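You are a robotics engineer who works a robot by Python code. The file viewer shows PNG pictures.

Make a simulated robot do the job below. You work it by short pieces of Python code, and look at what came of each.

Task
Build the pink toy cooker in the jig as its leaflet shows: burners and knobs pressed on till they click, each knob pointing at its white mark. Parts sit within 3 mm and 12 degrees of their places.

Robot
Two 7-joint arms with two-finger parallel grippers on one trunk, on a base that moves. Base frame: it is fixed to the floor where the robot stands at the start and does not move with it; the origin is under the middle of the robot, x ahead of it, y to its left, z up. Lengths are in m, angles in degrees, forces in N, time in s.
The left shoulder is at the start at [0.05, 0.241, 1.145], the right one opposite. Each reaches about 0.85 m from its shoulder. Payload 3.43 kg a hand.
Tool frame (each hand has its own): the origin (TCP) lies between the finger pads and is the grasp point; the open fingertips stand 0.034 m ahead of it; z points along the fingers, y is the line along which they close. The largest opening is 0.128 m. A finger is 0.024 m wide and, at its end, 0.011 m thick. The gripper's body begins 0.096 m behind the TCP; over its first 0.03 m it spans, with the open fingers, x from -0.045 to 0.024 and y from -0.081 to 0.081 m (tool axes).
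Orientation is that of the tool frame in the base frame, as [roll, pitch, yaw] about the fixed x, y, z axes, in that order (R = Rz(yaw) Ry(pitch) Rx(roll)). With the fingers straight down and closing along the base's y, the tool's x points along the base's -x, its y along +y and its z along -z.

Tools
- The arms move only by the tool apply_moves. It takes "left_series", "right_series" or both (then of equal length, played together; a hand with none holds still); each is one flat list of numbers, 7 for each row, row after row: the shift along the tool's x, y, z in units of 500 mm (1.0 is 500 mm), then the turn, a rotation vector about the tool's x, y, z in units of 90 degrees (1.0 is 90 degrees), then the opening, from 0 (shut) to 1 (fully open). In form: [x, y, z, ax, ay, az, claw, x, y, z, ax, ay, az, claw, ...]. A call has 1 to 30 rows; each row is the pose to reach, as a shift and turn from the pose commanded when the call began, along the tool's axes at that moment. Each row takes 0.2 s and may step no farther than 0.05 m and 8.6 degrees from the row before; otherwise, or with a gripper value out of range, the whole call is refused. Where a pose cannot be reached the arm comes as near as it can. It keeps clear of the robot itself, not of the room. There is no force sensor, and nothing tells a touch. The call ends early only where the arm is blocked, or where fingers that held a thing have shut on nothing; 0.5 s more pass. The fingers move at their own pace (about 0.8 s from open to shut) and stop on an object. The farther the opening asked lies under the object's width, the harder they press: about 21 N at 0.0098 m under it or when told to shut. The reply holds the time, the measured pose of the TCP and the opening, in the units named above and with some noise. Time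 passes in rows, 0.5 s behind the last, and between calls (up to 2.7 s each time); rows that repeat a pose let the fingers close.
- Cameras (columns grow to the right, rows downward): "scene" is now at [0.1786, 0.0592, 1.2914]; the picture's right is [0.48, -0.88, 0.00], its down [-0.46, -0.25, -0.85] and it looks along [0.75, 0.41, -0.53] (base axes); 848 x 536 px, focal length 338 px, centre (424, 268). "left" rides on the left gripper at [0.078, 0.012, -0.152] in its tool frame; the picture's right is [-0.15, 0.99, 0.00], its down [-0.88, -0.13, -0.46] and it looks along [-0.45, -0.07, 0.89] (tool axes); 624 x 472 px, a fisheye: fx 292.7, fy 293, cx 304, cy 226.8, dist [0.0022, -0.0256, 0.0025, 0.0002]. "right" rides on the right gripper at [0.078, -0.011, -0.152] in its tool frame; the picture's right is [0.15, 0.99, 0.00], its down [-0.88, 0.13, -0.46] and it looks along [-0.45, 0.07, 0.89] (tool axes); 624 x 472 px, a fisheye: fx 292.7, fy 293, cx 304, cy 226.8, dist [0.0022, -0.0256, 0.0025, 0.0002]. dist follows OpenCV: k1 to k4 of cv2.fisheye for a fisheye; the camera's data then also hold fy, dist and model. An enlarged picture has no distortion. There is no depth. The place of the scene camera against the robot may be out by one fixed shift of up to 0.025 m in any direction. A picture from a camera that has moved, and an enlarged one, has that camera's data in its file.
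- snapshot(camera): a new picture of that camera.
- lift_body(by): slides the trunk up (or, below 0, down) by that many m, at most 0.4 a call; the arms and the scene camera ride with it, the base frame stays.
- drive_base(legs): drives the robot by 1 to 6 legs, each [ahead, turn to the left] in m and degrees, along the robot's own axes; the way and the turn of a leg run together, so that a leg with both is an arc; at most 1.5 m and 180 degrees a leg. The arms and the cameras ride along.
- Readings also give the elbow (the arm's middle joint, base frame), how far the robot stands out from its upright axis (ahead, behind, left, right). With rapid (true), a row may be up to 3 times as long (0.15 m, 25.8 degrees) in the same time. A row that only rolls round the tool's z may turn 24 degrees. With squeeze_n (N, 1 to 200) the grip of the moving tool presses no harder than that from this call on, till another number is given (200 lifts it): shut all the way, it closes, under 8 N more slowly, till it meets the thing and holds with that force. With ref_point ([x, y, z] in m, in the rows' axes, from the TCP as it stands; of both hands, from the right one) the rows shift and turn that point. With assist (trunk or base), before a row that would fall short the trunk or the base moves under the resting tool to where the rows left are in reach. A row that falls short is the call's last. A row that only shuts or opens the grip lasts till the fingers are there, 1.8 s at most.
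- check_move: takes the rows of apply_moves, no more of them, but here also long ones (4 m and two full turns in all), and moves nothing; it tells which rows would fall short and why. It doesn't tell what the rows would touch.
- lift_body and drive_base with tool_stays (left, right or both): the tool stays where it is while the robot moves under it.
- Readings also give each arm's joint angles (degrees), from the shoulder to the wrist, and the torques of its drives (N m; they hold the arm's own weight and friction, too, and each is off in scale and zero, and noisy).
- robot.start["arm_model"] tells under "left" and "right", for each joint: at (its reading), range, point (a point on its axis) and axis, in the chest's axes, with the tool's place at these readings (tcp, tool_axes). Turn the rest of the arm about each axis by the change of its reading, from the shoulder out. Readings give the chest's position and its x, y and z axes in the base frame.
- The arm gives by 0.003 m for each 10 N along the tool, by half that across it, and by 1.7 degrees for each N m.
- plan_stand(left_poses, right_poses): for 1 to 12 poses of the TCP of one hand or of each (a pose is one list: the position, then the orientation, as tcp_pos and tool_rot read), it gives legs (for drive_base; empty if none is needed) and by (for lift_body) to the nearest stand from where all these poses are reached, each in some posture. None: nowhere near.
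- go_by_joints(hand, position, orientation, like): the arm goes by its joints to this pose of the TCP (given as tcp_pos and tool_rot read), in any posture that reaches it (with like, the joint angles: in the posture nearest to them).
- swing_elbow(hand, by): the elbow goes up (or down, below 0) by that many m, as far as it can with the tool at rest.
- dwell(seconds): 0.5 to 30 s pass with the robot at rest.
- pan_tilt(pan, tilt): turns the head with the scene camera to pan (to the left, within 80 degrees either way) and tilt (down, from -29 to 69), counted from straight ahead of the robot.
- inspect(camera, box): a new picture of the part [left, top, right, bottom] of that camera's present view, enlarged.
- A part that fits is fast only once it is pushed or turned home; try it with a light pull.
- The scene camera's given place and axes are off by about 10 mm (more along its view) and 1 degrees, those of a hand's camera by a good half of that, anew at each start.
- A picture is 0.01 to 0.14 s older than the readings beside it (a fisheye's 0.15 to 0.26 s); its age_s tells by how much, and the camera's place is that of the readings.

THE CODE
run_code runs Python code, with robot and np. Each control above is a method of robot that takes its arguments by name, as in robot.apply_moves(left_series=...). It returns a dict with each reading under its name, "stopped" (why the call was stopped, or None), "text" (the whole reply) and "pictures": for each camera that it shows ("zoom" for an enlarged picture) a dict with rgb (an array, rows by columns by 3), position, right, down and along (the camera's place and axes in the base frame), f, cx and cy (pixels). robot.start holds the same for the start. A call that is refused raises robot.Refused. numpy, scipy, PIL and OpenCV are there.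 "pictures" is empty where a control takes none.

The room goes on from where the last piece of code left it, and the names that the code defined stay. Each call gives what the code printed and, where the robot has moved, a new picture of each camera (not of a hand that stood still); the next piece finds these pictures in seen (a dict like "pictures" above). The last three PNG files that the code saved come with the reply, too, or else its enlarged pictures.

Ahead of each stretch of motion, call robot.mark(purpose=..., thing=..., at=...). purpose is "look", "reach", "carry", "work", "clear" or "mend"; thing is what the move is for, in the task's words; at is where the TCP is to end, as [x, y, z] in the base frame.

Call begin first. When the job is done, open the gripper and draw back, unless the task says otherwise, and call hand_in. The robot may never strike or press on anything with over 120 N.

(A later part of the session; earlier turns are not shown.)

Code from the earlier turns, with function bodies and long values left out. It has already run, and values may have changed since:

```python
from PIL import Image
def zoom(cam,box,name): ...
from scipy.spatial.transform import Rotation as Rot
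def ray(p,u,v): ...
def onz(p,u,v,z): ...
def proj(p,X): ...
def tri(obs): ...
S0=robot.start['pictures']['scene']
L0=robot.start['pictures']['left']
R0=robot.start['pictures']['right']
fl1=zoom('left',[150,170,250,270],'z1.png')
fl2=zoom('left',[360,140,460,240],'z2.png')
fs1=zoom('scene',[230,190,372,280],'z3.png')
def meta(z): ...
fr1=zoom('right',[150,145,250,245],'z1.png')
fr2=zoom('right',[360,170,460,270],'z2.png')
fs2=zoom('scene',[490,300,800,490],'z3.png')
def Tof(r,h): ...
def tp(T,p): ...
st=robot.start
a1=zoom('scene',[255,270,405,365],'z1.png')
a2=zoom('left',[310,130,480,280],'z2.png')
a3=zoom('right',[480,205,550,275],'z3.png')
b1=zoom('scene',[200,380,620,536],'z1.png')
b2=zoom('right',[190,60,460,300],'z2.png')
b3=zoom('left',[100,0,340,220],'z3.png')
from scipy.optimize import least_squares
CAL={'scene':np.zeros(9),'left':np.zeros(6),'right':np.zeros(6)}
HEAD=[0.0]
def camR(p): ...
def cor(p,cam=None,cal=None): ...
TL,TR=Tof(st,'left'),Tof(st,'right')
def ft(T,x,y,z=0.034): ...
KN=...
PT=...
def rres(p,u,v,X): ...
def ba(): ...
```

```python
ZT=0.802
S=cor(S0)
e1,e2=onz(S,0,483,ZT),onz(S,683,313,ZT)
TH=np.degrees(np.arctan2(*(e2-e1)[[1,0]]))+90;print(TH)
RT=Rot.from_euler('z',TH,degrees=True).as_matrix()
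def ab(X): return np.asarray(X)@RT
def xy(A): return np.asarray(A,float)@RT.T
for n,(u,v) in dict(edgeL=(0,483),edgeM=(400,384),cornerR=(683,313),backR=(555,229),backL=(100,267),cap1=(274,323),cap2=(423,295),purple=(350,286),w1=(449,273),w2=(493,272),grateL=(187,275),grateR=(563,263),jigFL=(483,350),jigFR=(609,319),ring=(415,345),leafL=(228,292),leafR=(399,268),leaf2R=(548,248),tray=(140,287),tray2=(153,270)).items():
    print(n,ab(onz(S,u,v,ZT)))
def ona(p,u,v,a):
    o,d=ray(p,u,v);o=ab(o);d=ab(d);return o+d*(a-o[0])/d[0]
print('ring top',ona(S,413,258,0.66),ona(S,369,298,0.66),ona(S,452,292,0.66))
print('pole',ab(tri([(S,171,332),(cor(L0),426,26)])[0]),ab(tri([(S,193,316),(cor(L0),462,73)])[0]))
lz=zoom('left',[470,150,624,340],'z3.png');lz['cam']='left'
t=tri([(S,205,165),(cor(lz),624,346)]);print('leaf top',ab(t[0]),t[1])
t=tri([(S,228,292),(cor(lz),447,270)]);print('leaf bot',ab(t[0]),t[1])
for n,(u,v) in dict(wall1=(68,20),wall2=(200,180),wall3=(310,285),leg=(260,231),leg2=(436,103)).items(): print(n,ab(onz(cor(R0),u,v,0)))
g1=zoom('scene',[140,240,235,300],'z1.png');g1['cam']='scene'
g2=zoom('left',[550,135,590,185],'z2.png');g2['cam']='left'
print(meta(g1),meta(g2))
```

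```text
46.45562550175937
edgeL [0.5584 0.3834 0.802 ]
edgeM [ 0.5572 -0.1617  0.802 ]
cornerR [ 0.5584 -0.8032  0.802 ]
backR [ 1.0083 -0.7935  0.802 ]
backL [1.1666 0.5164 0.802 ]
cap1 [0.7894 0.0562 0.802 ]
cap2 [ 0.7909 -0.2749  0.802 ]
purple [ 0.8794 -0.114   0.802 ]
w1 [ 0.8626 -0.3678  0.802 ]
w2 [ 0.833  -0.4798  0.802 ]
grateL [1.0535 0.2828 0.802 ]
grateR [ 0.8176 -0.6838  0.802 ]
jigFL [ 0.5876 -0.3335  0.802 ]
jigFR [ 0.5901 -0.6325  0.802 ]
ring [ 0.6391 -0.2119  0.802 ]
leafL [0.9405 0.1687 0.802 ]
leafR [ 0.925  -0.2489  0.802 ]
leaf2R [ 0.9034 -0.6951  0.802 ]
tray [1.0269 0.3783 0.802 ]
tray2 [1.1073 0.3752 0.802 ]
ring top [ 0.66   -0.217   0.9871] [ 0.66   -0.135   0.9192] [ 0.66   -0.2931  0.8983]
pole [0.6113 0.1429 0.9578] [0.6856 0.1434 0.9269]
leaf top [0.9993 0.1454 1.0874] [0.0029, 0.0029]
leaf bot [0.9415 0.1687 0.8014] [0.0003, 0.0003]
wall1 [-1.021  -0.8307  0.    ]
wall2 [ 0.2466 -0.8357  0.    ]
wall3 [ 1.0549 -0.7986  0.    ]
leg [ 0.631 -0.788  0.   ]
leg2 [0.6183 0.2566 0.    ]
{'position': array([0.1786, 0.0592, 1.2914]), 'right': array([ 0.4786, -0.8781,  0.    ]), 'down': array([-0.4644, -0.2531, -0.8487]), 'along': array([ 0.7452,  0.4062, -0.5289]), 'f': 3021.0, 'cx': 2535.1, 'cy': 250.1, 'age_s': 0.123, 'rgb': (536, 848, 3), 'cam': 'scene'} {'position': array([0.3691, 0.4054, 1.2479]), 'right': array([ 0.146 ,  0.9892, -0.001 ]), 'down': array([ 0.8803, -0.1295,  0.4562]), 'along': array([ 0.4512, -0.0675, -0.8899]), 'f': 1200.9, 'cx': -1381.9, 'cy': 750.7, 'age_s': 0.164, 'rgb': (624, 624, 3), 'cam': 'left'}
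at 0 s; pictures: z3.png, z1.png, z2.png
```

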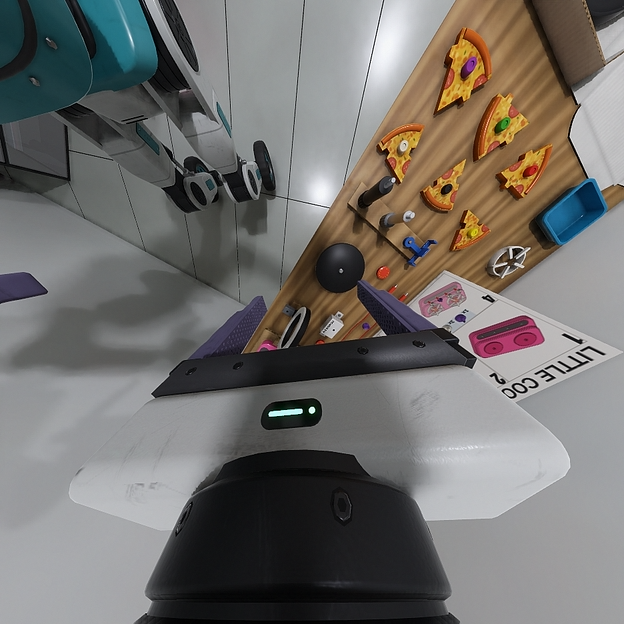

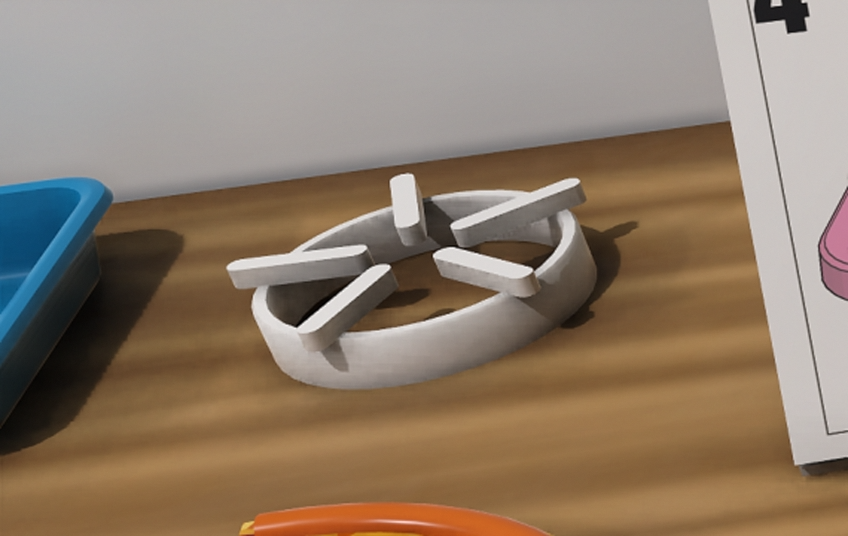

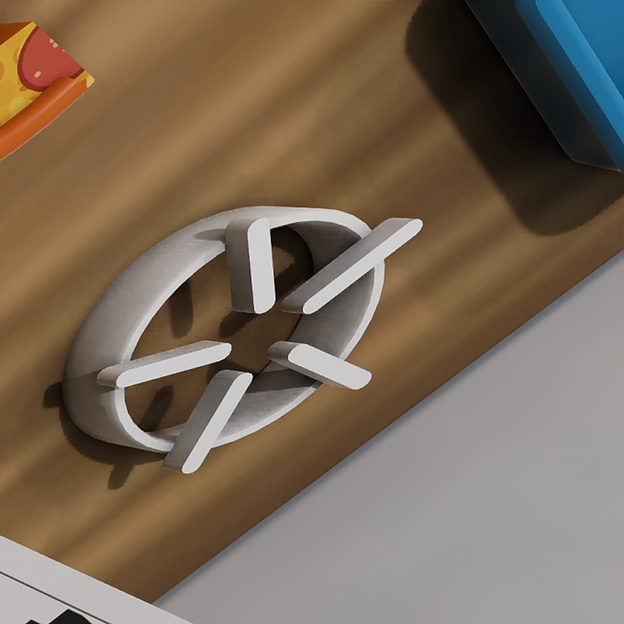

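```python
for n,a,b in zip('ABCDE',[(228,267),(402,175),(579,181),(532,275),(299,331)],[(421,221),(370,381),(185,472),(116,382),(258,219)]):
    PT['g'+n]=[(g1,*a),(g2,*b)]
ba()
tips=np.array([ab(tri([(cor(p),u,v) for p,u,v in PT['g'+n]])[0]) for n in 'ABCDE'])
c=tips.mean(0);print(c,tips-c,np.linalg.norm(tips-c,axis=1),np.degrees(np.arctan2((tips-c)[:,1],(tips-c)[:,0])))
AM=robot.start['arm_model']
def fk(h,q,allp=False):
    m=AM[h];R=np.eye(3);t=np.zeros(3);pts=[]
    for i in range(7):
        p=np.array(m['point'][i]);a=np.array(m['axis'][i]);a=a/np.linalg.norm(a)
        pts.append(R@p+t)
        Ri=Rot.from_rotvec(a*np.radians(q[i]-m['at'][i])).as_matrix()
        t=t+R@(p-Ri@p);R=R@Ri
    P=R@np.array(m['tcp'])+t;RR=R@np.array(m['tool_axes']).T
    return (P,RR,pts) if allp else (P,RR)
for h in ('left','right'):
    P,RR,pts=fk(h,np.zeros(7),True);print(h,P,RR,np.array(pts))
```

```text
16.836279739184107 {'scene': array([-0.0012,  0.001 ,  0.0026, -0.0032, -0.0097, -0.0065,  0.0027,
        0.0054, -0.0067]), 'left': array([ 0.0022,  0.0058,  0.0019, -0.002 ,  0.001 ,  0.0088]), 'right': array([-0.001 ,  0.002 ,  0.0071, -0.0078,  0.01  ,  0.0018])} [0.0061 0.0061 0.006  0.0036 0.0028 0.0027 0.0061 0.0061 0.0061 0.0008
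 0.0009 0.0008 0.0044 0.0032 0.0023 0.0006 0.0009 0.0007 0.0041 0.0024
 0.0018]
screw [0.4714 0.476  0.8375] [0.0013 0.0011 0.0018]
cap1 [0.5022 0.605  0.8121] [0.0016 0.002  0.0026]
plug1 [0.5473 0.6498 0.8082] [0.002  0.0025 0.003 ]
plug2 [0.5811 0.6862 0.8089] [0.0023 0.003  0.0033]
bolt [0.6294 0.4659 0.8052] [0.0022 0.0014 0.0028]
f1 [ 0.9652 -0.0092  0.    ] [0.0063 0.0033 0.002 ]
f2 [1.0837 0.3309 0.    ] [0.0067 0.0036 0.002 ]
f3 [ 0.1171  0.2818 -0.0002] [0.0048 0.0029 0.002 ]
jb [0.6974 0.2317 0.8317] [0.0068 0.0031 0.0068]
gA [0.4903 0.9808 0.8274] [0.0031 0.01   0.0063]
gB [0.5424 0.9885 0.8283] [0.0041 0.011  0.0068]
gC [0.5666 0.9404 0.8277] [0.0042 0.0098 0.0065]
gD [0.5299 0.9046 0.8265] [0.0033 0.0082 0.0059]
gE [0.481  0.9265 0.8289] [0.0028 0.0083 0.0057]
[1.0469 0.2748 0.8278] [[ 0.0017  0.0456 -0.0003]
 [ 0.0433  0.0129  0.0005]
 [ 0.0251 -0.0377 -0.0001]
 [-0.0261 -0.0358 -0.0013]
 [-0.044   0.015   0.0012]] [0.0456 0.0452 0.0452 0.0443 0.0465] [  87.809    16.5466  -56.3582 -126.0942  161.1491]
left [ 0.0499  0.2412 -0.846 ] [[-1.     -0.      0.    ]
 [-0.      1.      0.0001]
 [-0.      0.0001 -1.    ]] [[ 0.05    0.1768  0.    ]
 [ 0.05    0.2412  0.    ]
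 [ 0.05    0.2412 -0.093 ]
 [ 0.07    0.2412 -0.31  ]
 [ 0.05    0.2412 -0.406 ]
 [ 0.05    0.2412 -0.61  ]
 [ 0.0499  0.2412 -0.665 ]]
right [ 0.05   -0.2412 -0.846 ] [[-1.      0.0001  0.0001]
 [ 0.0001  1.     -0.0001]
 [-0.0001 -0.0001 -1.    ]] [[ 0.05   -0.1767  0.    ]
 [ 0.05   -0.2411  0.    ]
 [ 0.05   -0.2412 -0.093 ]
 [ 0.07   -0.2412 -0.31  ]
 [ 0.0499 -0.2412 -0.406 ]
 [ 0.05   -0.2412 -0.61  ]
 [ 0.05   -0.2412 -0.665 ]]
at 0 s; pictures: none, as the robot has not moved
```

```python
def zoom(cam,box,name=None):
    r=robot.inspect(camera=cam,box=[float(x) for x in box])
    p=dict(r['pictures']['zoom']);p['cam']=cam;p['head']=HEAD[0]
    if name: Image.fromarray(p['rgb']).save(name)
    return p
y1=zoom('right',[200,0,440,160]);y2=zoom('left',[60,0,300,160])
print('belly',tri([(cor(y1),450,6),(cor(y2),103,86)]))
print('thigh',tri([(cor(y1),420,113),(cor(y2),415,265)]))
print('knee',tri([(cor(y1),358,313),(cor(y2),490,406)]))
for uv in [(185,160),(316,140),(100,228),(260,180)]:
    o,d=ray(cor(y2),*uv);print(uv,[ (o+d*(yy-o[1])/d[1]).round(3) for yy in (0.15,0.1,0.0)])
def Rtool(yaw,tilt=0):
    # yaw in table frame (direction the camera looks to); tilt: fingers lean forward
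    return (Rot.from_euler('z',yaw+TH,degrees=True)*Rot.from_euler('y',-tilt,degrees=True)).as_matrix()@np.diag([-1,1,-1.])
def ik(h,P,R,q0,w=0.002):
    lo,hi=np.array(AM[h]['range']).T
    def f(q):
        p,r=fk(h,q);return np.concatenate([(p-P)*10,Rot.from_matrix(r@R.T).as_rotvec()*3,w*np.radians(q-q0)])
    s=least_squares(f,np.clip(q0,lo+3.1,hi-3.1),bounds=(lo+3,hi-3),x_scale=50,max_nfev=60)
    return s.x,np.linalg.norm(s.fun[:6])/10
def test(stand,zc,items):
    a,b,hd=stand;Rc=Rot.from_euler('z',hd+TH,degrees=True).as_matrix();C=xy([a,b,zc])
    for n,h,A,yaw,tilt in items:
        P=Rc.T@(xy(A)-C);R=Rc.T@Rtool(yaw,tilt)
        q,e=ik(h,P,R,np.array(st[h+'_joint angles']))
        pts=fk(h,q,True)[2]
        print(n,h,round(e,4),q.round(0),'elbow',ab(Rc@pts[3]+C).round(2),'d',round(np.linalg.norm(P-R[:,2]*0.236-pts[1]),3))
S=cor(S0)
for n,(u,v,z) in dict(peg1=(500,287,0.855),peg2=(544.5,278,0.855),st2=(531,311,0.84),st3=(552,306,0.84),st4=(572,301.5,0.84)).items(): print(n,ab(onz(S,u,v,z)))
items=[('cap1','left',[0.785,0.053,0.838],0,0),('peg1','left',[0.71,-0.42,0.89],-30,0),('gL','left',[1.03,0.27,0.836],16.5,35),('gLp','left',[0.70,-0.41,0.89],-36,35),
('purple','left',[0.879,-0.114,0.847],44,0),('st3','left',[0.64,-0.5,0.88],0,0),('cap2','right',[0.79,-0.275,0.838],0,0),('peg2','right',[0.71,-0.53,0.89],0,0),('gR','right',[0.818,-0.684,0.84],0,0),('w1','right',[0.862,-0.368,0.847],-90,0),('w1','right',[0.862,-0.368,0.847],90,0),('st4','right',[0.64,-0.55,0.88],0,0)]
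test((0.33,-0.25,0),1.145,items)
```

```text
belly (array([0.1047, 0.0906, 0.8983]), [0.0165, 0.0165])
thigh (array([0.0462, 0.1329, 0.5984]), [0.0031, 0.0031])
knee (array([0.1894, 0.1311, 0.4495]), [0.0025, 0.0025])
(185, 160) [array([0.149, 0.15 , 0.937]), array([0.105, 0.1  , 0.877]), array([0.017, 0.   , 0.755])]
(316, 140) [array([0.037, 0.15 , 0.771]), array([-0.029,  0.1  ,  0.678]), array([-0.161,  0.   ,  0.491])]
(100, 228) [array([0.217, 0.15 , 1.014]), array([0.186, 0.1  , 0.968]), array([0.125, 0.   , 0.876])]
(260, 180) [array([0.122, 0.15 , 0.876]), array([0.073, 0.1  , 0.803]), array([-0.026,  0.   ,  0.658])]
peg1 [ 0.7009 -0.4231  0.855 ]
peg2 [ 0.7028 -0.5364  0.855 ]
st2 [ 0.6244 -0.455   0.84  ]
st3 [ 0.6258 -0.5059  0.84  ]
st4 [ 0.6264 -0.5557  0.84  ]
cap1 left 0.0 [-59. 136.  33. 102. 108. -53.  41.] elbow [0.59 0.2  1.25] d 0.416
peg1 left 0.2465 [-63. 144.  67. 127. 102. -48.  56.] elbow [0.62 0.16 1.26] d 0.528
gL left 0.0594 [-63. 144.   7.  68. 134. -13.  22.] elbow [0.61 0.17 1.24] d 0.585
gLp left 0.1916 [-63. 144.  61. 137.  57. -37.  79.] elbow [0.62 0.16 1.25] d 0.389
purple left 0.0949 [-63. 144.  47. 100. 108. -52.  95.] elbow [0.62 0.16 1.25] d 0.514
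st3 left 0.3096 [-63. 144.  68. 134. 100. -43.  93.] elbow [0.62 0.16 1.26] d 0.557
cap2 right 0.0 [  84.   15.  -95.   87.  -95.   83. -107.] elbow [ 0.68 -0.55  1.11] d 0.469
peg2 right 0.0 [  86.   66.  -90.  122.  -93.   88. -124.] elbow [ 0.52 -0.77  1.14] d 0.333
gR right 0.0 [  82.   64.  -92.   83.  -92.   81. -161.] elbow [ 0.53 -0.76  1.12] d 0.484
w1 right 0.0 [ 84.  24. -91.  77. -95.  85. -36.] elbow [ 0.67 -0.6   1.11] d 0.501
w1 right 0.1153 [ 118.   11. -144.  107.  -96.   37. -169.] elbow [ 0.66 -0.54  1.27] d 0.501
st4 right 0.0 [  87.   78.  -94.  135.  -95.   86. -123.] elbow [ 0.46 -0.79  1.14] d 0.268
at 0 s; pictures: 030_zoom.png, 031_zoom.png
```

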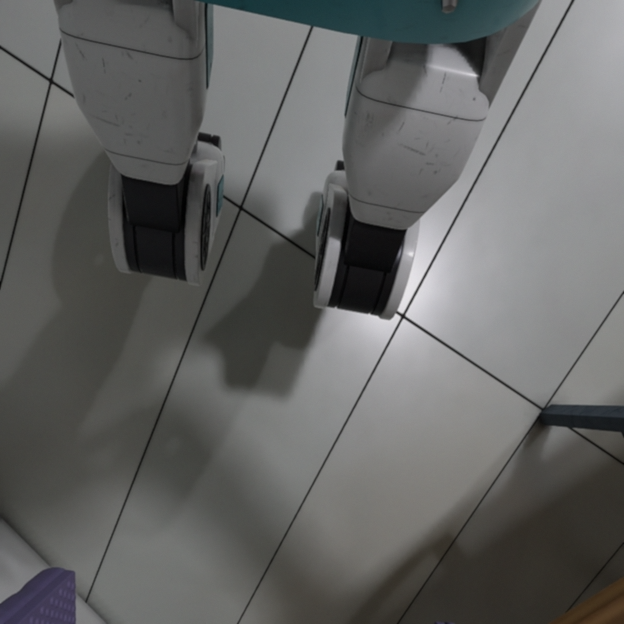

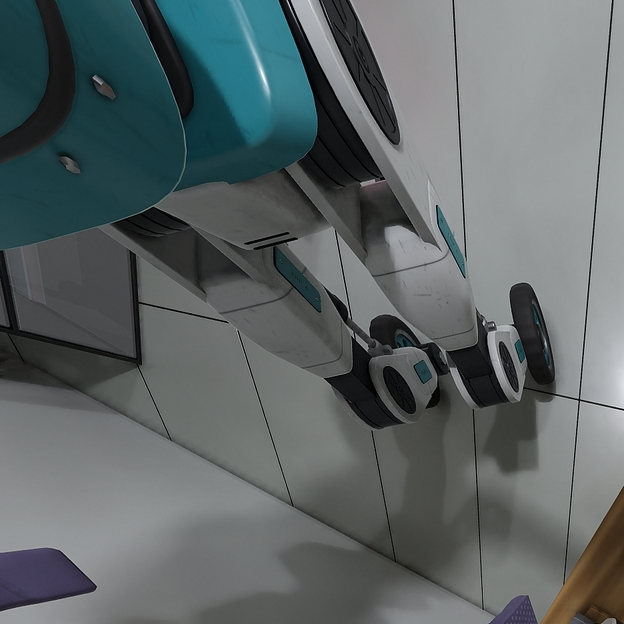

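```python
Q0={'left':np.array([80,30,-80,85,90,-90,50.]),'right':np.array([70,30,-70,90,-100,100,-110.])}
def test(stand,zc,items):
    a,b,hd=stand;Rc=Rot.from_euler('z',hd+TH,degrees=True).as_matrix();C=xy([a,b,zc])
    print('stand',stand,zc)
    for n,h,A,yaw,tilt in items:
        P=Rc.T@(xy(A)-C);R=Rc.T@Rtool(yaw,tilt)
        q,e=ik(h,P,R,Q0[h])
        pts=fk(h,q,True)[2]
        print(' ',n,h,round(e,4),q.round(0),'elbow',ab(Rc@pts[3]+C).round(2),'d',round(np.linalg.norm(P-R[:,2]*0.236-pts[1]),3))
items=[('cap1','left',[0.785,0.053,0.838],0,0),('peg1','left',[0.70,-0.42,0.89],0,0),('gL','left',[1.03,0.27,0.836],16.5,30),('gLup','left',[0.98,0.27,1.0],16.5,30),('gLp','left',[0.69,-0.41,0.89],-36,30),('gLp','left',[0.68,-0.42,0.89],0,30),
('purple','left',[0.879,-0.114,0.847],44,0),('st3','left',[0.626,-0.506,0.88],0,0),('purpleR','right',[0.879,-0.114,0.847],44,0),('cap2','right',[0.79,-0.275,0.838],0,0),('peg2','right',[0.70,-0.536,0.89],0,0),('gR','right',[0.818,-0.684,0.84],0,0),('w1','right',[0.862,-0.368,0.847],-90,0),('st4','right',[0.626,-0.556,0.88],0,0)]
test((0.35,-0.22,0),1.2,items)
test((0.36,-0.18,-10),1.2,items)
```

```text
stand (0.35, -0.22, 0) 1.2
  cap1 left 0.0 [ 70.  55. -87. 104.  75. -79.  50.] elbow [0.58 0.27 1.13] d 0.406
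  peg1 left 0.0131 [ 76. -20. -90.  69.  76. -88.  89.] elbow [ 0.68 -0.1   1.13] d 0.539
  gL left 0.0 [ 69.  43. -80.  43.  71. -47.  22.] elbow [0.63 0.22 1.12] d 0.582
  gLup left 0.0 [ 83.  60. -79.  73.  70. -68.  31.] elbow [0.57 0.28 1.18] d 0.514
  gLp left 0.0 [  78.  -11. -102.  100.   47.  -77.   82.] elbow [ 0.69 -0.06  1.14] d 0.424
  gLp left 0.0226 [  57.  -20.  -90.   90.   29. -105.  100.] elbow [ 0.64 -0.1   1.05] d 0.482
  purple left 0.0 [ 73.  21. -85.  74.  75. -85.  97.] elbow [0.68 0.11 1.12] d 0.511
  st3 left 0.0818 [ 69. -20. -90.  80.  69. -84.  99.] elbow [ 0.67 -0.1   1.1 ] d 0.58
  purpleR right 0.0081 [  80.  -19. -101.   35.  -90.   77. -169.] elbow [ 0.68 -0.34  1.15] d 0.603
  cap2 right 0.0 [  64.   20.  -80.   93. -114.   92. -110.] elbow [ 0.67 -0.55  1.07] d 0.45
  peg2 right 0.0 [  61.   74.  -73.  125. -103.   86. -130.] elbow [ 0.49 -0.75  1.15] d 0.318
  gR right 0.0 [  60.   66.  -71.   81. -101.   80. -166.] elbow [ 0.53 -0.74  1.13] d 0.49
  w1 right 0.0 [  61.   26.  -66.   82. -117.   95.  -41.] elbow [ 0.65 -0.58  1.07] d 0.486
  st4 right 0.0 [  59.   88.  -80.  137. -106.   77. -129.] elbow [ 0.43 -0.77  1.19] d 0.259
stand (0.36, -0.18, -10) 1.2
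  cap1 left 0.0 [ 67.  67. -88. 116.  73. -77.  61.] elbow [0.63 0.3  1.15] d 0.357
  peg1 left 0.0 [ 77. -19. -90.  65.  77. -89.  95.] elbow [ 0.7  -0.12  1.14] d 0.536
  gL left 0.0 [ 66.  64. -85.  68.  65. -47.  42.] elbow [0.64 0.29 1.14] d 0.527
  gLup left 0.0 [ 81.  79. -78.  91.  69. -70.  42.] elbow [0.58 0.33 1.19] d 0.456
  gLp left 0.0 [  81.  -11. -103.   99.   49.  -79.   90.] elbow [ 0.73 -0.08  1.15] d 0.428
  gLp left 0.019 [  61.  -20.  -90.   86.   33. -106.  107.] elbow [ 0.68 -0.12  1.06] d 0.493
  purple left 0.0 [ 71.  32. -83.  86.  74. -85. 108.] elbow [0.73 0.15 1.11] d 0.473
  st3 left 0.0713 [ 72. -20. -90.  74.  72. -83. 104.] elbow [ 0.7  -0.12  1.11] d 0.588
  purpleR right 0.0227 [  79.  -20.  -98.   42.  -96.   77. -169.] elbow [ 0.66 -0.35  1.14] d 0.611
  cap2 right 0.0 [  66.   14.  -82.   88. -114.   91. -118.] elbow [ 0.63 -0.53  1.08] d 0.466
  peg2 right 0.0 [  62.   64.  -72.  116. -104.   89. -140.] elbow [ 0.46 -0.72  1.13] d 0.358
  gR right 0.0163 [  83.   53. -103.   71.  -90.   71. -169.] elbow [ 0.53 -0.69  1.17] d 0.534
  w1 right 0.0 [  64.   18.  -70.   74. -117.   93.  -49.] elbow [ 0.62 -0.55  1.07] d 0.512
  st4 right 0.0 [  60.   78.  -75.  128. -104.   82. -139.] elbow [ 0.39 -0.73  1.16] d 0.301
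at 0 s; pictures: none, as the robot has not moved
```

```python
for p,uv in [(b1,(735,366)),(b1,(629,208)),(b2,(78,358)),(b2,(106,388)),(b2,(184,464))]: print('wall',ab(onz(cor(p),*uv,0)))
items=[('cap1up','left',[0.775,0.053,1.09],0,0),('cap1','left',[0.785,0.053,0.838],0,0),('peg1','left',[0.70,-0.42,0.89],0,0),('gL','left',[1.04,0.27,0.838],16.5,15),('gLup','left',[1.0,0.27,1.0],16.5,15),('gLp','left',[0.69,-0.42,0.89],0,15),
('purple','left',[0.879,-0.114,0.847],44,0),('st3','left',[0.626,-0.506,0.88],0,0),('cap2','right',[0.79,-0.275,0.838],0,0),('peg2','right',[0.70,-0.536,0.89],0,0),('gR','right',[0.818,-0.684,0.84],-20,0),('w1','right',[0.862,-0.368,0.847],-90,0),('st4','right',[0.626,-0.556,0.88],0,0)]
test((0.35,-0.22,-24),1.145,items)
P=np.array([0.28,0.42,1.095-1.145]);R=Rtool(24-TH)
q,e=ik('left',P,R,np.array([90,90,-90,110,90,-90,70.]));print(q,e)
q0=np.array(st['left_joint angles'])
for s in np.linspace(0,1,9):
    p,r,pts=fk('left',q0+(q-q0)*s,True);print(p+[0,0,1.145],r[:,2],pts[3])
```

```text
wall [ 0.7052 -0.8114  0.    ]
wall [ 1.0992 -0.8094  0.    ]
wall [ 0.3159 -0.8144  0.    ]
wall [ 0.4152 -0.8171  0.    ]
wall [ 0.7056 -0.8097  0.    ]
stand (0.35, -0.22, -24) 1.145
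  cap1up left 0.0 [  36.  102.   -5.  119.  115. -112.   54.] elbow [0.6  0.27 1.21] d 0.342
  cap1 left 0.0 [ 73.  99. -90. 127.  82. -75.  53.] elbow [0.6  0.27 1.15] d 0.309
  peg1 left 0.0 [ 82.   6. -84.  93.  82. -95. 109.] elbow [ 0.78 -0.13  1.1 ] d 0.45
  gL left 0.0 [ 71.  78. -82.  53.  89. -65.  16.] elbow [0.69 0.22 1.12] d 0.564
  gLup left 0.0 [ 89.  87. -72.  67.  78. -91.  19.] elbow [0.65 0.25 1.15] d 0.531
  gLp left 0.0 [  81.    2.  -87.  100.   69. -102.  120.] elbow [ 0.77 -0.15  1.1 ] d 0.423
  purple left 0.0 [ 73.  61. -80. 105.  81. -88. 111.] elbow [0.75 0.16 1.1 ] d 0.401
  st3 left 0.0 [ 81. -13. -86.  76.  81. -93. 113.] elbow [ 0.73 -0.22  1.1 ] d 0.505
  cap2 right 0.0 [  79.  -11.  -90.   67. -100.   88. -126.] elbow [ 0.6  -0.51  1.09] d 0.531
  peg2 right 0.0 [  74.   36.  -73.  103. -101.  100. -139.] elbow [ 0.46 -0.71  1.08] d 0.41
  gR right 0.0 [  79.   23.  -81.   50. -101.   87. -158.] elbow [ 0.52 -0.67  1.09] d 0.571
  w1 right 0.0 [  75.  -11.  -74.   47. -113.   93.  -59.] elbow [ 0.6  -0.51  1.07] d 0.575
  st4 right 0.0 [  71.   49.  -73.  119. -100.   98. -136.] elbow [ 0.4  -0.75  1.08] d 0.343
[  30.2165  109.3488   -3.2984  118.6525  119.1245 -105.2146   50.8419] 1.2683167750215684e-06
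[0.4463 0.3945 1.0956] [ 0.0012  0.0009 -1.    ] [0.1589 0.4809 0.1648]
[0.4217 0.4088 1.1056] [ 0.0032  0.0171 -0.9998] [0.1339 0.4892 0.1671]
[0.3971 0.4198 1.1119] [ 0.0033  0.0255 -0.9997] [0.1099 0.4971 0.1656]
[0.3733 0.4274 1.1147] [ 0.0022  0.0275 -0.9996] [0.0875 0.5045 0.1604]
[0.3507 0.4316 1.1144] [ 0.0006  0.0246 -0.9997] [0.0673 0.5115 0.1521]
[0.3299 0.4327 1.1117] [-0.0009  0.0184 -0.9998] [0.0497 0.5179 0.1411]
[0.3111 0.4308 1.1072] [-0.0018  0.011  -0.9999] [0.0352 0.5239 0.128 ]
[0.2945 0.4265 1.1014] [-0.0017  0.0042 -1.    ] [0.0239 0.5292 0.1134]
[0.28  0.42  1.095] [ 0. -0. -1.] [0.0161 0.534  0.0979]
at 0 s; pictures: none, as the robot has not moved
```

```python
P=np.array([0.28,0.42,1.06-1.145]);R=Rtool(24-TH)
q,e=ik('left',P,R,np.array([85,100,-55,120,90,-100,52.]),w=0.01);print(q,e)
for s in np.linspace(0,1,9):
    p,r,pts=fk('left',q0+(q-q0)*s,True);print(p+[0,0,1.145],r[:,2],pts[3])
import inspect as _i
print([m for m in dir(robot) if not m.startswith('_')])
```

```text
[  54.4923   97.0965  -25.2364  122.5942  110.5001 -112.       55.9166] 3.8946064878913395e-05
[0.4463 0.3945 1.0956] [ 0.0012  0.0009 -1.    ] [0.1589 0.4809 0.1648]
[0.4129 0.4245 1.1065] [ 0.0038  0.0257 -0.9997] [0.123  0.4946 0.1642]
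[0.3801 0.4455 1.1094] [ 0.0012  0.0316 -0.9995] [0.0906 0.507  0.1556]
[0.3505 0.4575 1.1057] [-0.0037  0.0237 -0.9997] [0.0635 0.518  0.1403]
[0.3257 0.4613 1.0973] [-0.0089  0.0082 -0.9999] [0.043  0.5276 0.1202]
[0.3066 0.4578 1.0866] [-0.0127 -0.0081 -0.9999] [0.03   0.5356 0.0971]
[0.2932 0.4486 1.0757] [-0.0139 -0.0186 -0.9997] [0.0248 0.542  0.0733]
[0.2847 0.4354 1.0664] [-0.0106 -0.0174 -0.9998] [0.0272 0.5468 0.051 ]
[0.28 0.42 1.06] [ 0.0001 -0.     -1.    ] [0.0362 0.5499 0.0321]
['Refused', 'start']
at 0 s; pictures: none, as the robot has not moved
```

```python
P=np.array([0.29,0.42,1.06-1.205]);R=Rtool(24-TH)
q,e=ik('left',P,R,np.array([85,100,-60,120,90,-100,52.]),w=0.01);print(q,e)
robot.mark(purpose='reach',thing='first red burner',at=[0.29,0.42,1.06])
r=robot.lift_body(by=0.06);print(r['stopped'])
r=robot.go_by_joints(hand='left',position=[0.29,0.42,1.06],orientation=Rot.from_matrix(R).as_euler('xyz',degrees=True).tolist(),like=q.tolist())
print(r['text'])
LAST=r
z1=zoom('scene',[195,150,410,330],'z1.png')
```

```text
[  81.9075   97.0347  -63.186   125.9648  102.0998 -104.5047   54.706 ] 9.240726865095368e-07
None
time: 5.4
left_tcp_pos: [0.2908, 0.4194, 1.0603]
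left_tool_rot: [-180.0, -0.1, -155.8]
left_gripper_width: 0.1281
left_joint angles: [78.5, 97.2, -60.1, 125.9, 102.4, -104.1, 54.8]
left_joint torques: [3.56, 1.48, 6.14, -0.96, 0.01, 0.04, 0.0]
left_elbow: [0.0301, 0.5499, 1.2181]
right_tcp_pos: [0.3717, 0.0273, 1.1864]
right_tool_rot: [180.0, -0.1, 179.9]
right_gripper_width: 0.128
right_joint angles: [110.6, 5.6, -73.5, 86.4, -69.6, 108.7, -92.8]
right_joint torques: [16.85, 2.7, 5.66, -1.26, 0.06, -0.06, -0.16]
right_elbow: [0.3388, -0.2521, 1.3208]
trunk travel left (down, up): [-0.376, 0.025]
robot x, y, heading: [0.0001, -0.0029, -0.2]
stands out: [0.417, 0.28, 0.614, 0.313]
chest position: [0.0001, 0.0, 1.2054]
chest axes: [[1.0, 0.0, 0.0], [0.0, 1.0, 0.0], [0.0, 0.0, 1.0]]
head pan, tilt: [28.6, 31.9]
at 5 s; pictures: scene, right, left, z1.png
```

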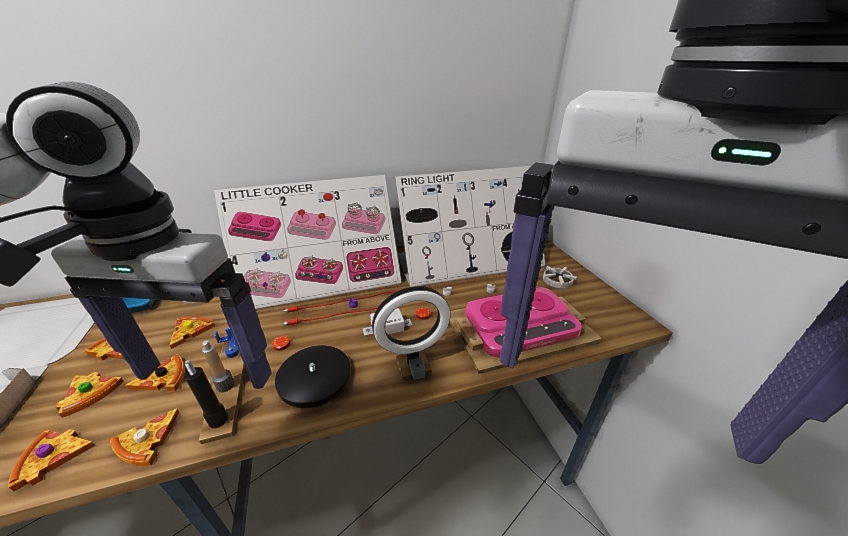

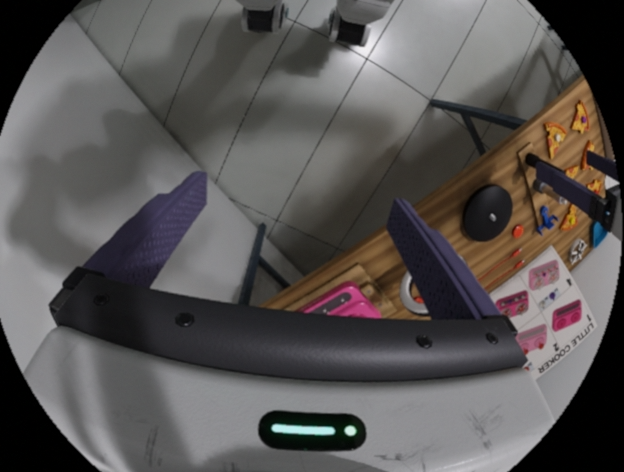

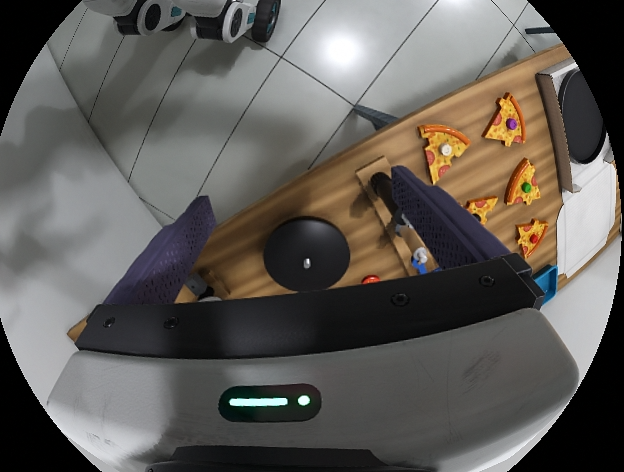

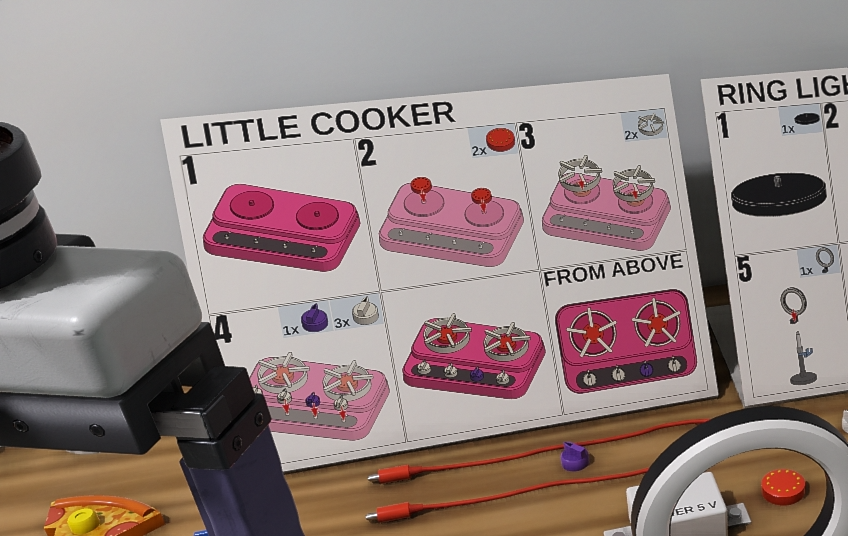

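```python
c1=zoom('scene',[430,250,610,375],'z1.png')
c2=zoom('left',[240,20,480,290],'z2.png')
c3=zoom('right',[290,255,400,335],'z3.png')
```

```text
at 5 s; pictures: z1.png, z2.png, z3.png
```

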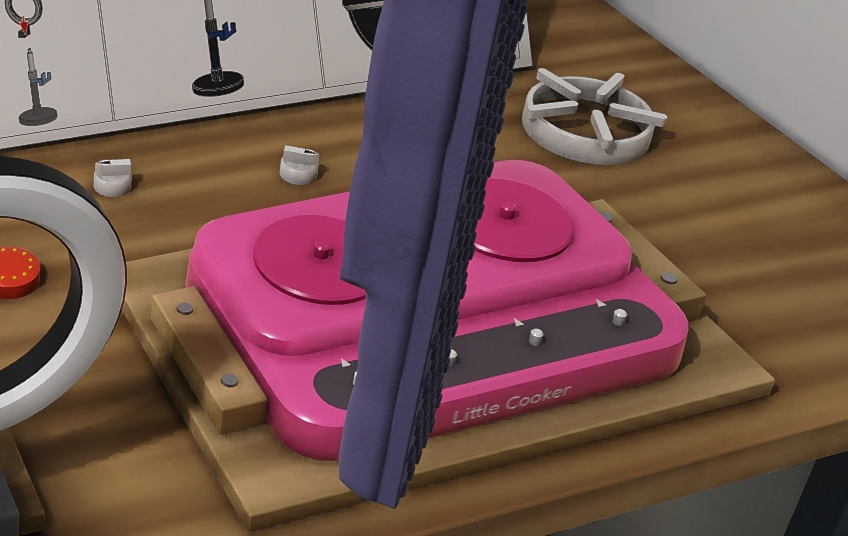

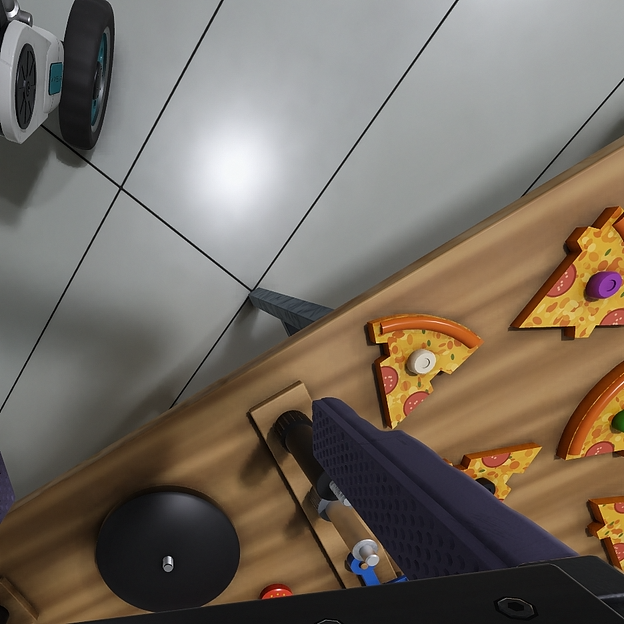

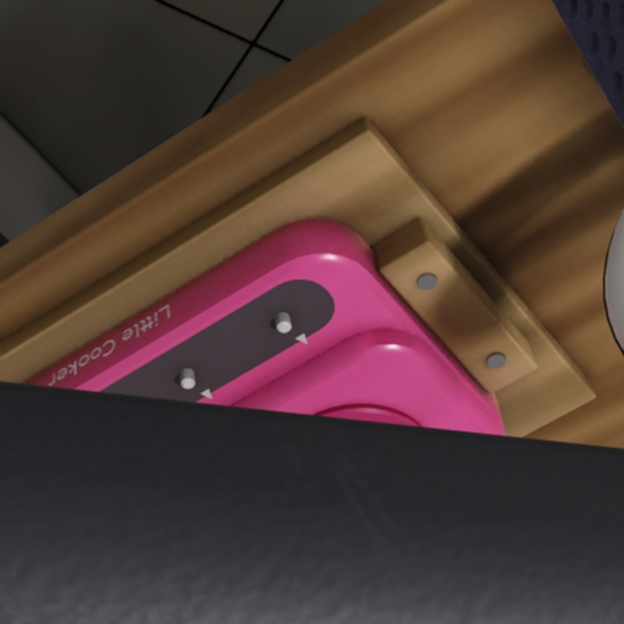

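```python
PT['jb']+=[(c1,229,380),(c3,427,282)];PT['jb2']=[(c1,184,308),(c3,497,360)];PT['f2']+=[(c3,253,43)];PT['f3']+=[(c2,120,187)];PT['screw']+=[(c2,168,567)]
Sprev=dict(seen['scene'],cam='scene',head=0)
robot.mark(purpose='reach',thing='first red burner',at=xy([0.785,0.046,1.06]).tolist())
r=robot.drive_base(legs=[[0.32,22.5],[0.095,0]]);LAST=r
print(r['text']);HEAD[0]=r['robot x, y, heading'][2]
print(ab(r['chest position']),ab(r['left_tcp_pos']),ab(r['right_tcp_pos']),ab(r['right_elbow']))
```

```text
time: 8.1
left_tcp_pos: [0.5102, 0.601, 1.0592]
left_tool_rot: [180.0, -0.4, -133.1]
left_gripper_width: 0.1281
left_joint angles: [78.4, 97.1, -60.0, 125.8, 102.4, -104.1, 54.8]
left_joint torques: [3.93, 2.59, 5.94, -0.65, 0.11, -0.2, 0.05]
left_elbow: [0.2198, 0.6195, 1.2203]
right_tcp_pos: [0.7374, 0.2713, 1.1849]
right_tool_rot: [180.0, -0.4, -157.3]
right_gripper_width: 0.128
right_joint angles: [110.5, 5.6, -73.5, 86.2, -69.6, 108.7, -92.9]
right_joint torques: [18.07, 1.6, 5.91, -1.11, 0.32, 0.06, -0.2]
right_elbow: [0.8125, -0.0007, 1.3185]
trunk travel left (down, up): [-0.376, 0.025]
robot x, y, heading: [0.4006, 0.1, 22.5]
stands out: [0.422, 0.28, 0.614, 0.313]
chest position: [0.4053, 0.1006, 1.2045]
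chest axes: [[0.9225, 0.3861, -0.004], [-0.3861, 0.9225, 0.0], [0.0036, 0.0016, 1.0]]
head pan, tilt: [28.6, 32.0]
[ 0.3521 -0.2245  1.2045] [0.7871 0.0442 1.0592] [ 0.7047 -0.3476  1.1849] [ 0.5592 -0.5894  1.3185]
at 8 s; pictures: scene, right, left
```

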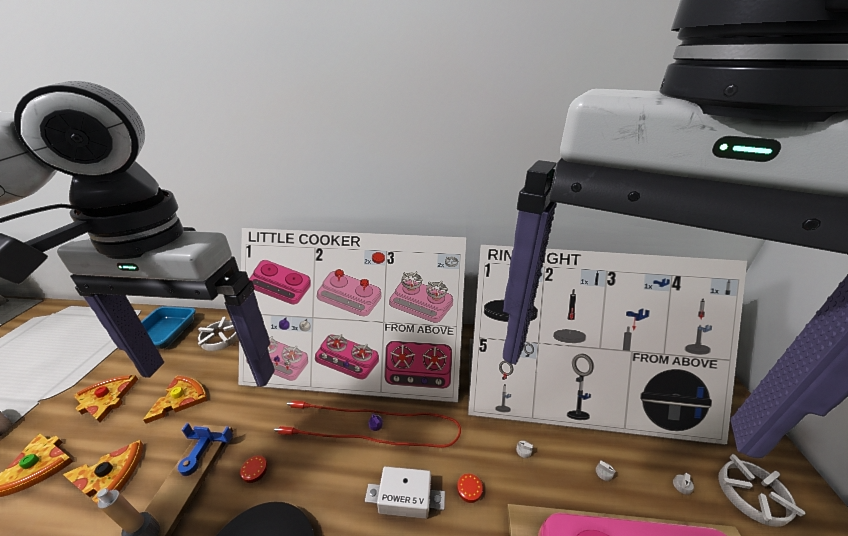

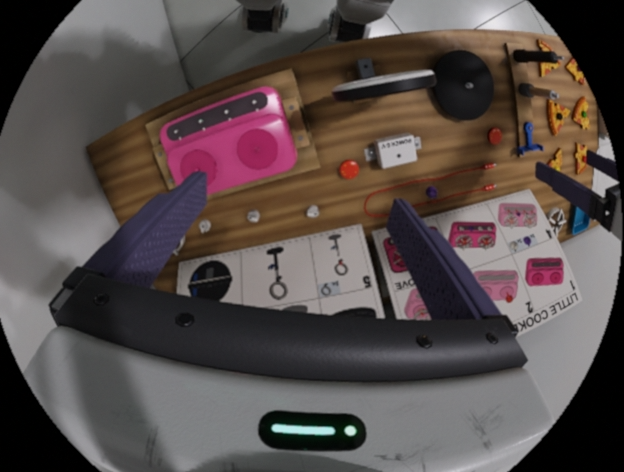

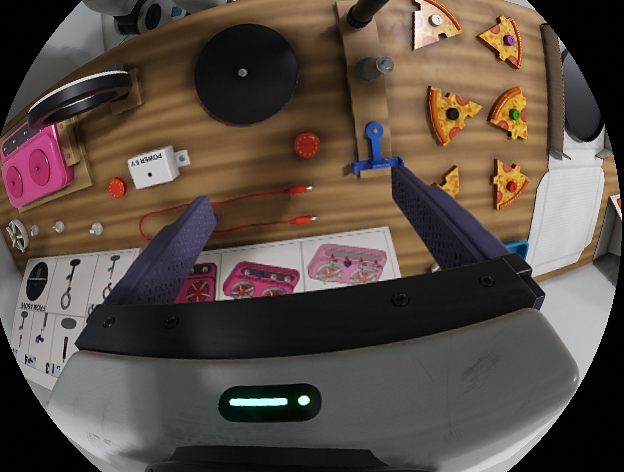

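```python
d1=zoom('scene',[310,320,465,400],'z1.png')
d2=zoom('scene',[500,420,820,536],'z2.png')
d3=zoom('scene',[230,380,500,536],'z3.png')
print(meta(d3))
```

```text
{'position': array([0.5479, 0.2258, 1.3504]), 'right': array([ 0.7804, -0.6253, -0.0019]), 'down': array([-0.3345, -0.415 , -0.8461]), 'along': array([ 0.5283,  0.6609, -0.5331]), 'f': 1062.9, 'cx': 609.3, 'cy': -305.7, 'age_s': 0.137, 'rgb': (536, 848, 3), 'cam': 'scene', 'head': 22.5}
at 8 s; pictures: z1.png, z2.png, z3.png
```

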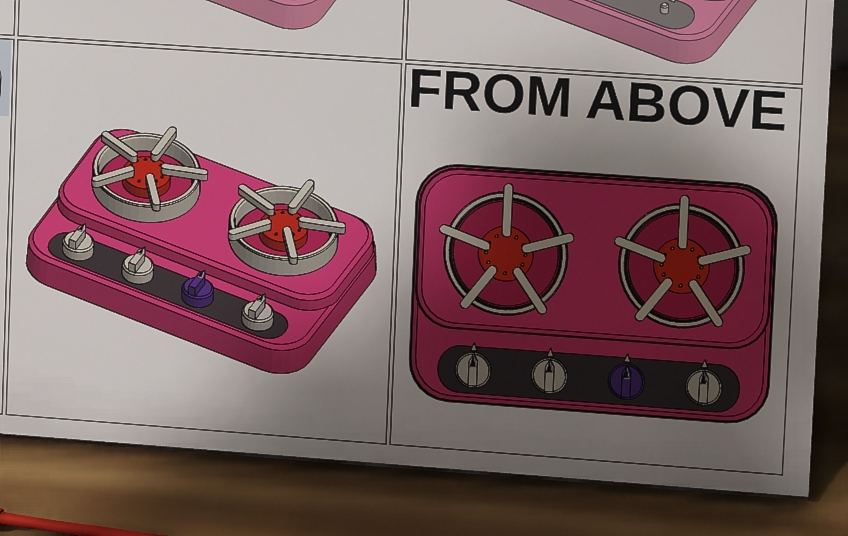

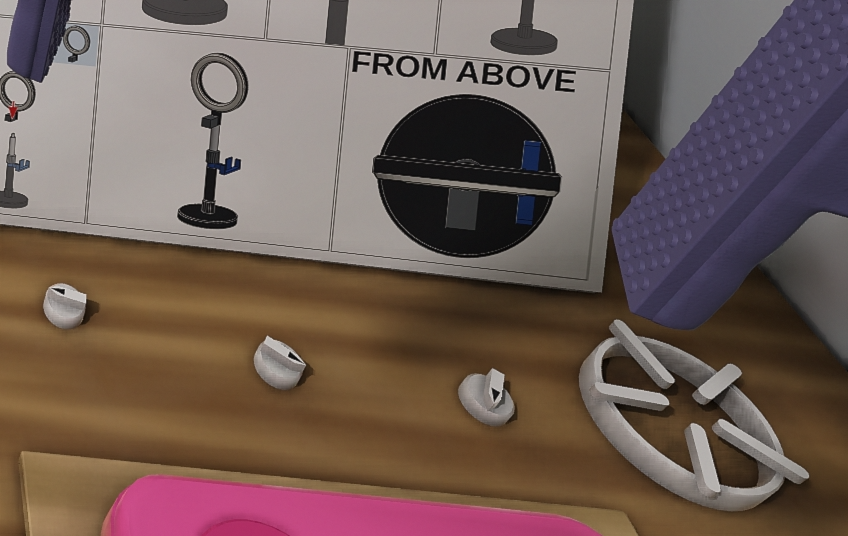

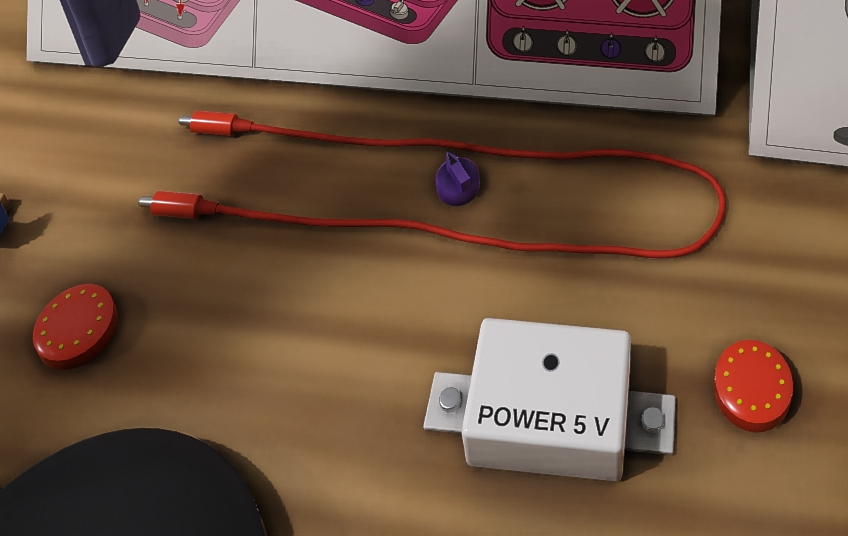

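```python
d4=zoom('left',[140,50,400,250],'z1.png')
d5=zoom('right',[140,60,340,250],'z2.png')
d6=zoom('right',[330,60,510,220],'z3.png')
```

```text
at 8 s; pictures: z1.png, z2.png, z3.png
```

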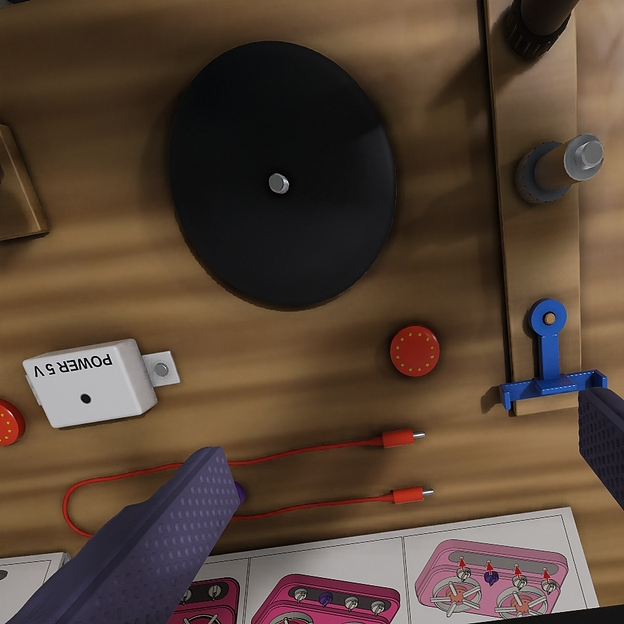

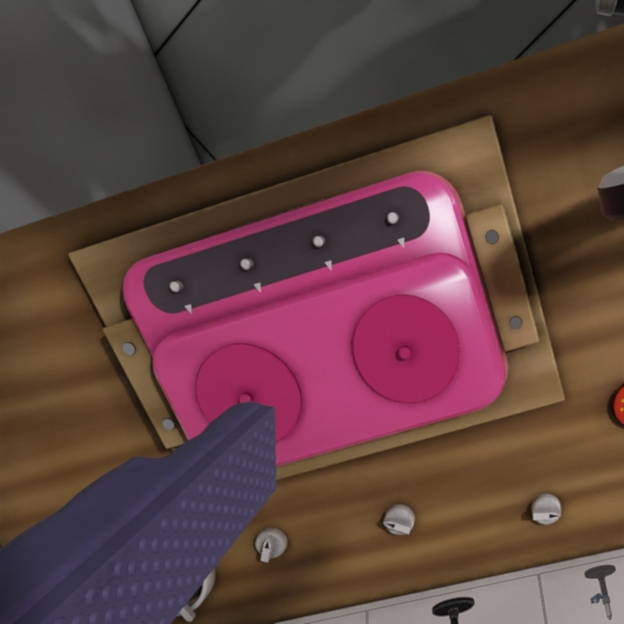

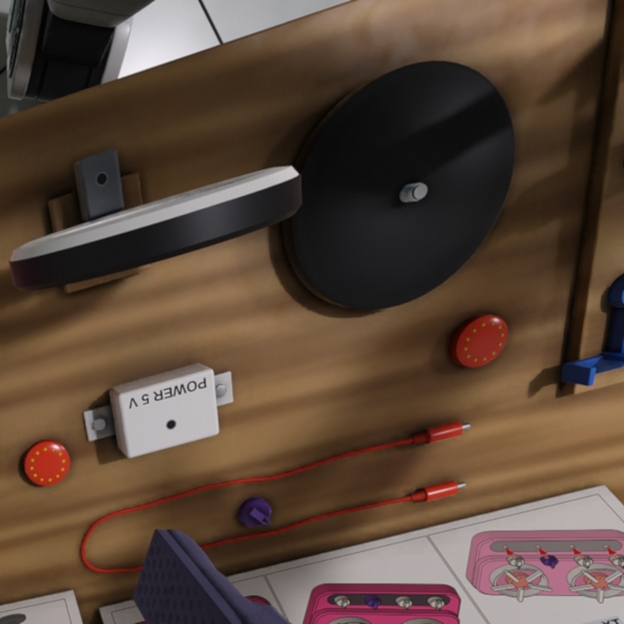

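```python
PT['cap1']+=[(d3,72,320),(d4,414,352),(d6,483,342)]
PT['cap2']=[(d3,754,380),(d6,47,464)]
PT['hole']=[(a2,114,506),(d3,550,362),(d4,86,398),(d6,171,424)]
PT['bolt']+=[(d3,450,397),(d4,161,369)]
PT['screw']+=[(d4,276,184),(d6,421,191)]
PT['plug1']+=[(d3,139,202),(d4,425,434),(d6,470,426)]
PT['plug2']+=[(d3,179,121),(d4,434,491),(d6,466,485)]
PT['jb']+=[(d5,492,237)];PT['jb2']+=[(d5,516,323)]
PT['jb3']=[(c1,669,277),(d5,128,349)]
e1=zoom('scene',[170,300,290,376],'z1.png')
e2=zoom('scene',[505,425,625,500],'z2.png')
e3=zoom('scene',[330,385,440,455],'z3.png')
```

```text
at 8 s; pictures: z1.png, z2.png, z3.png
```

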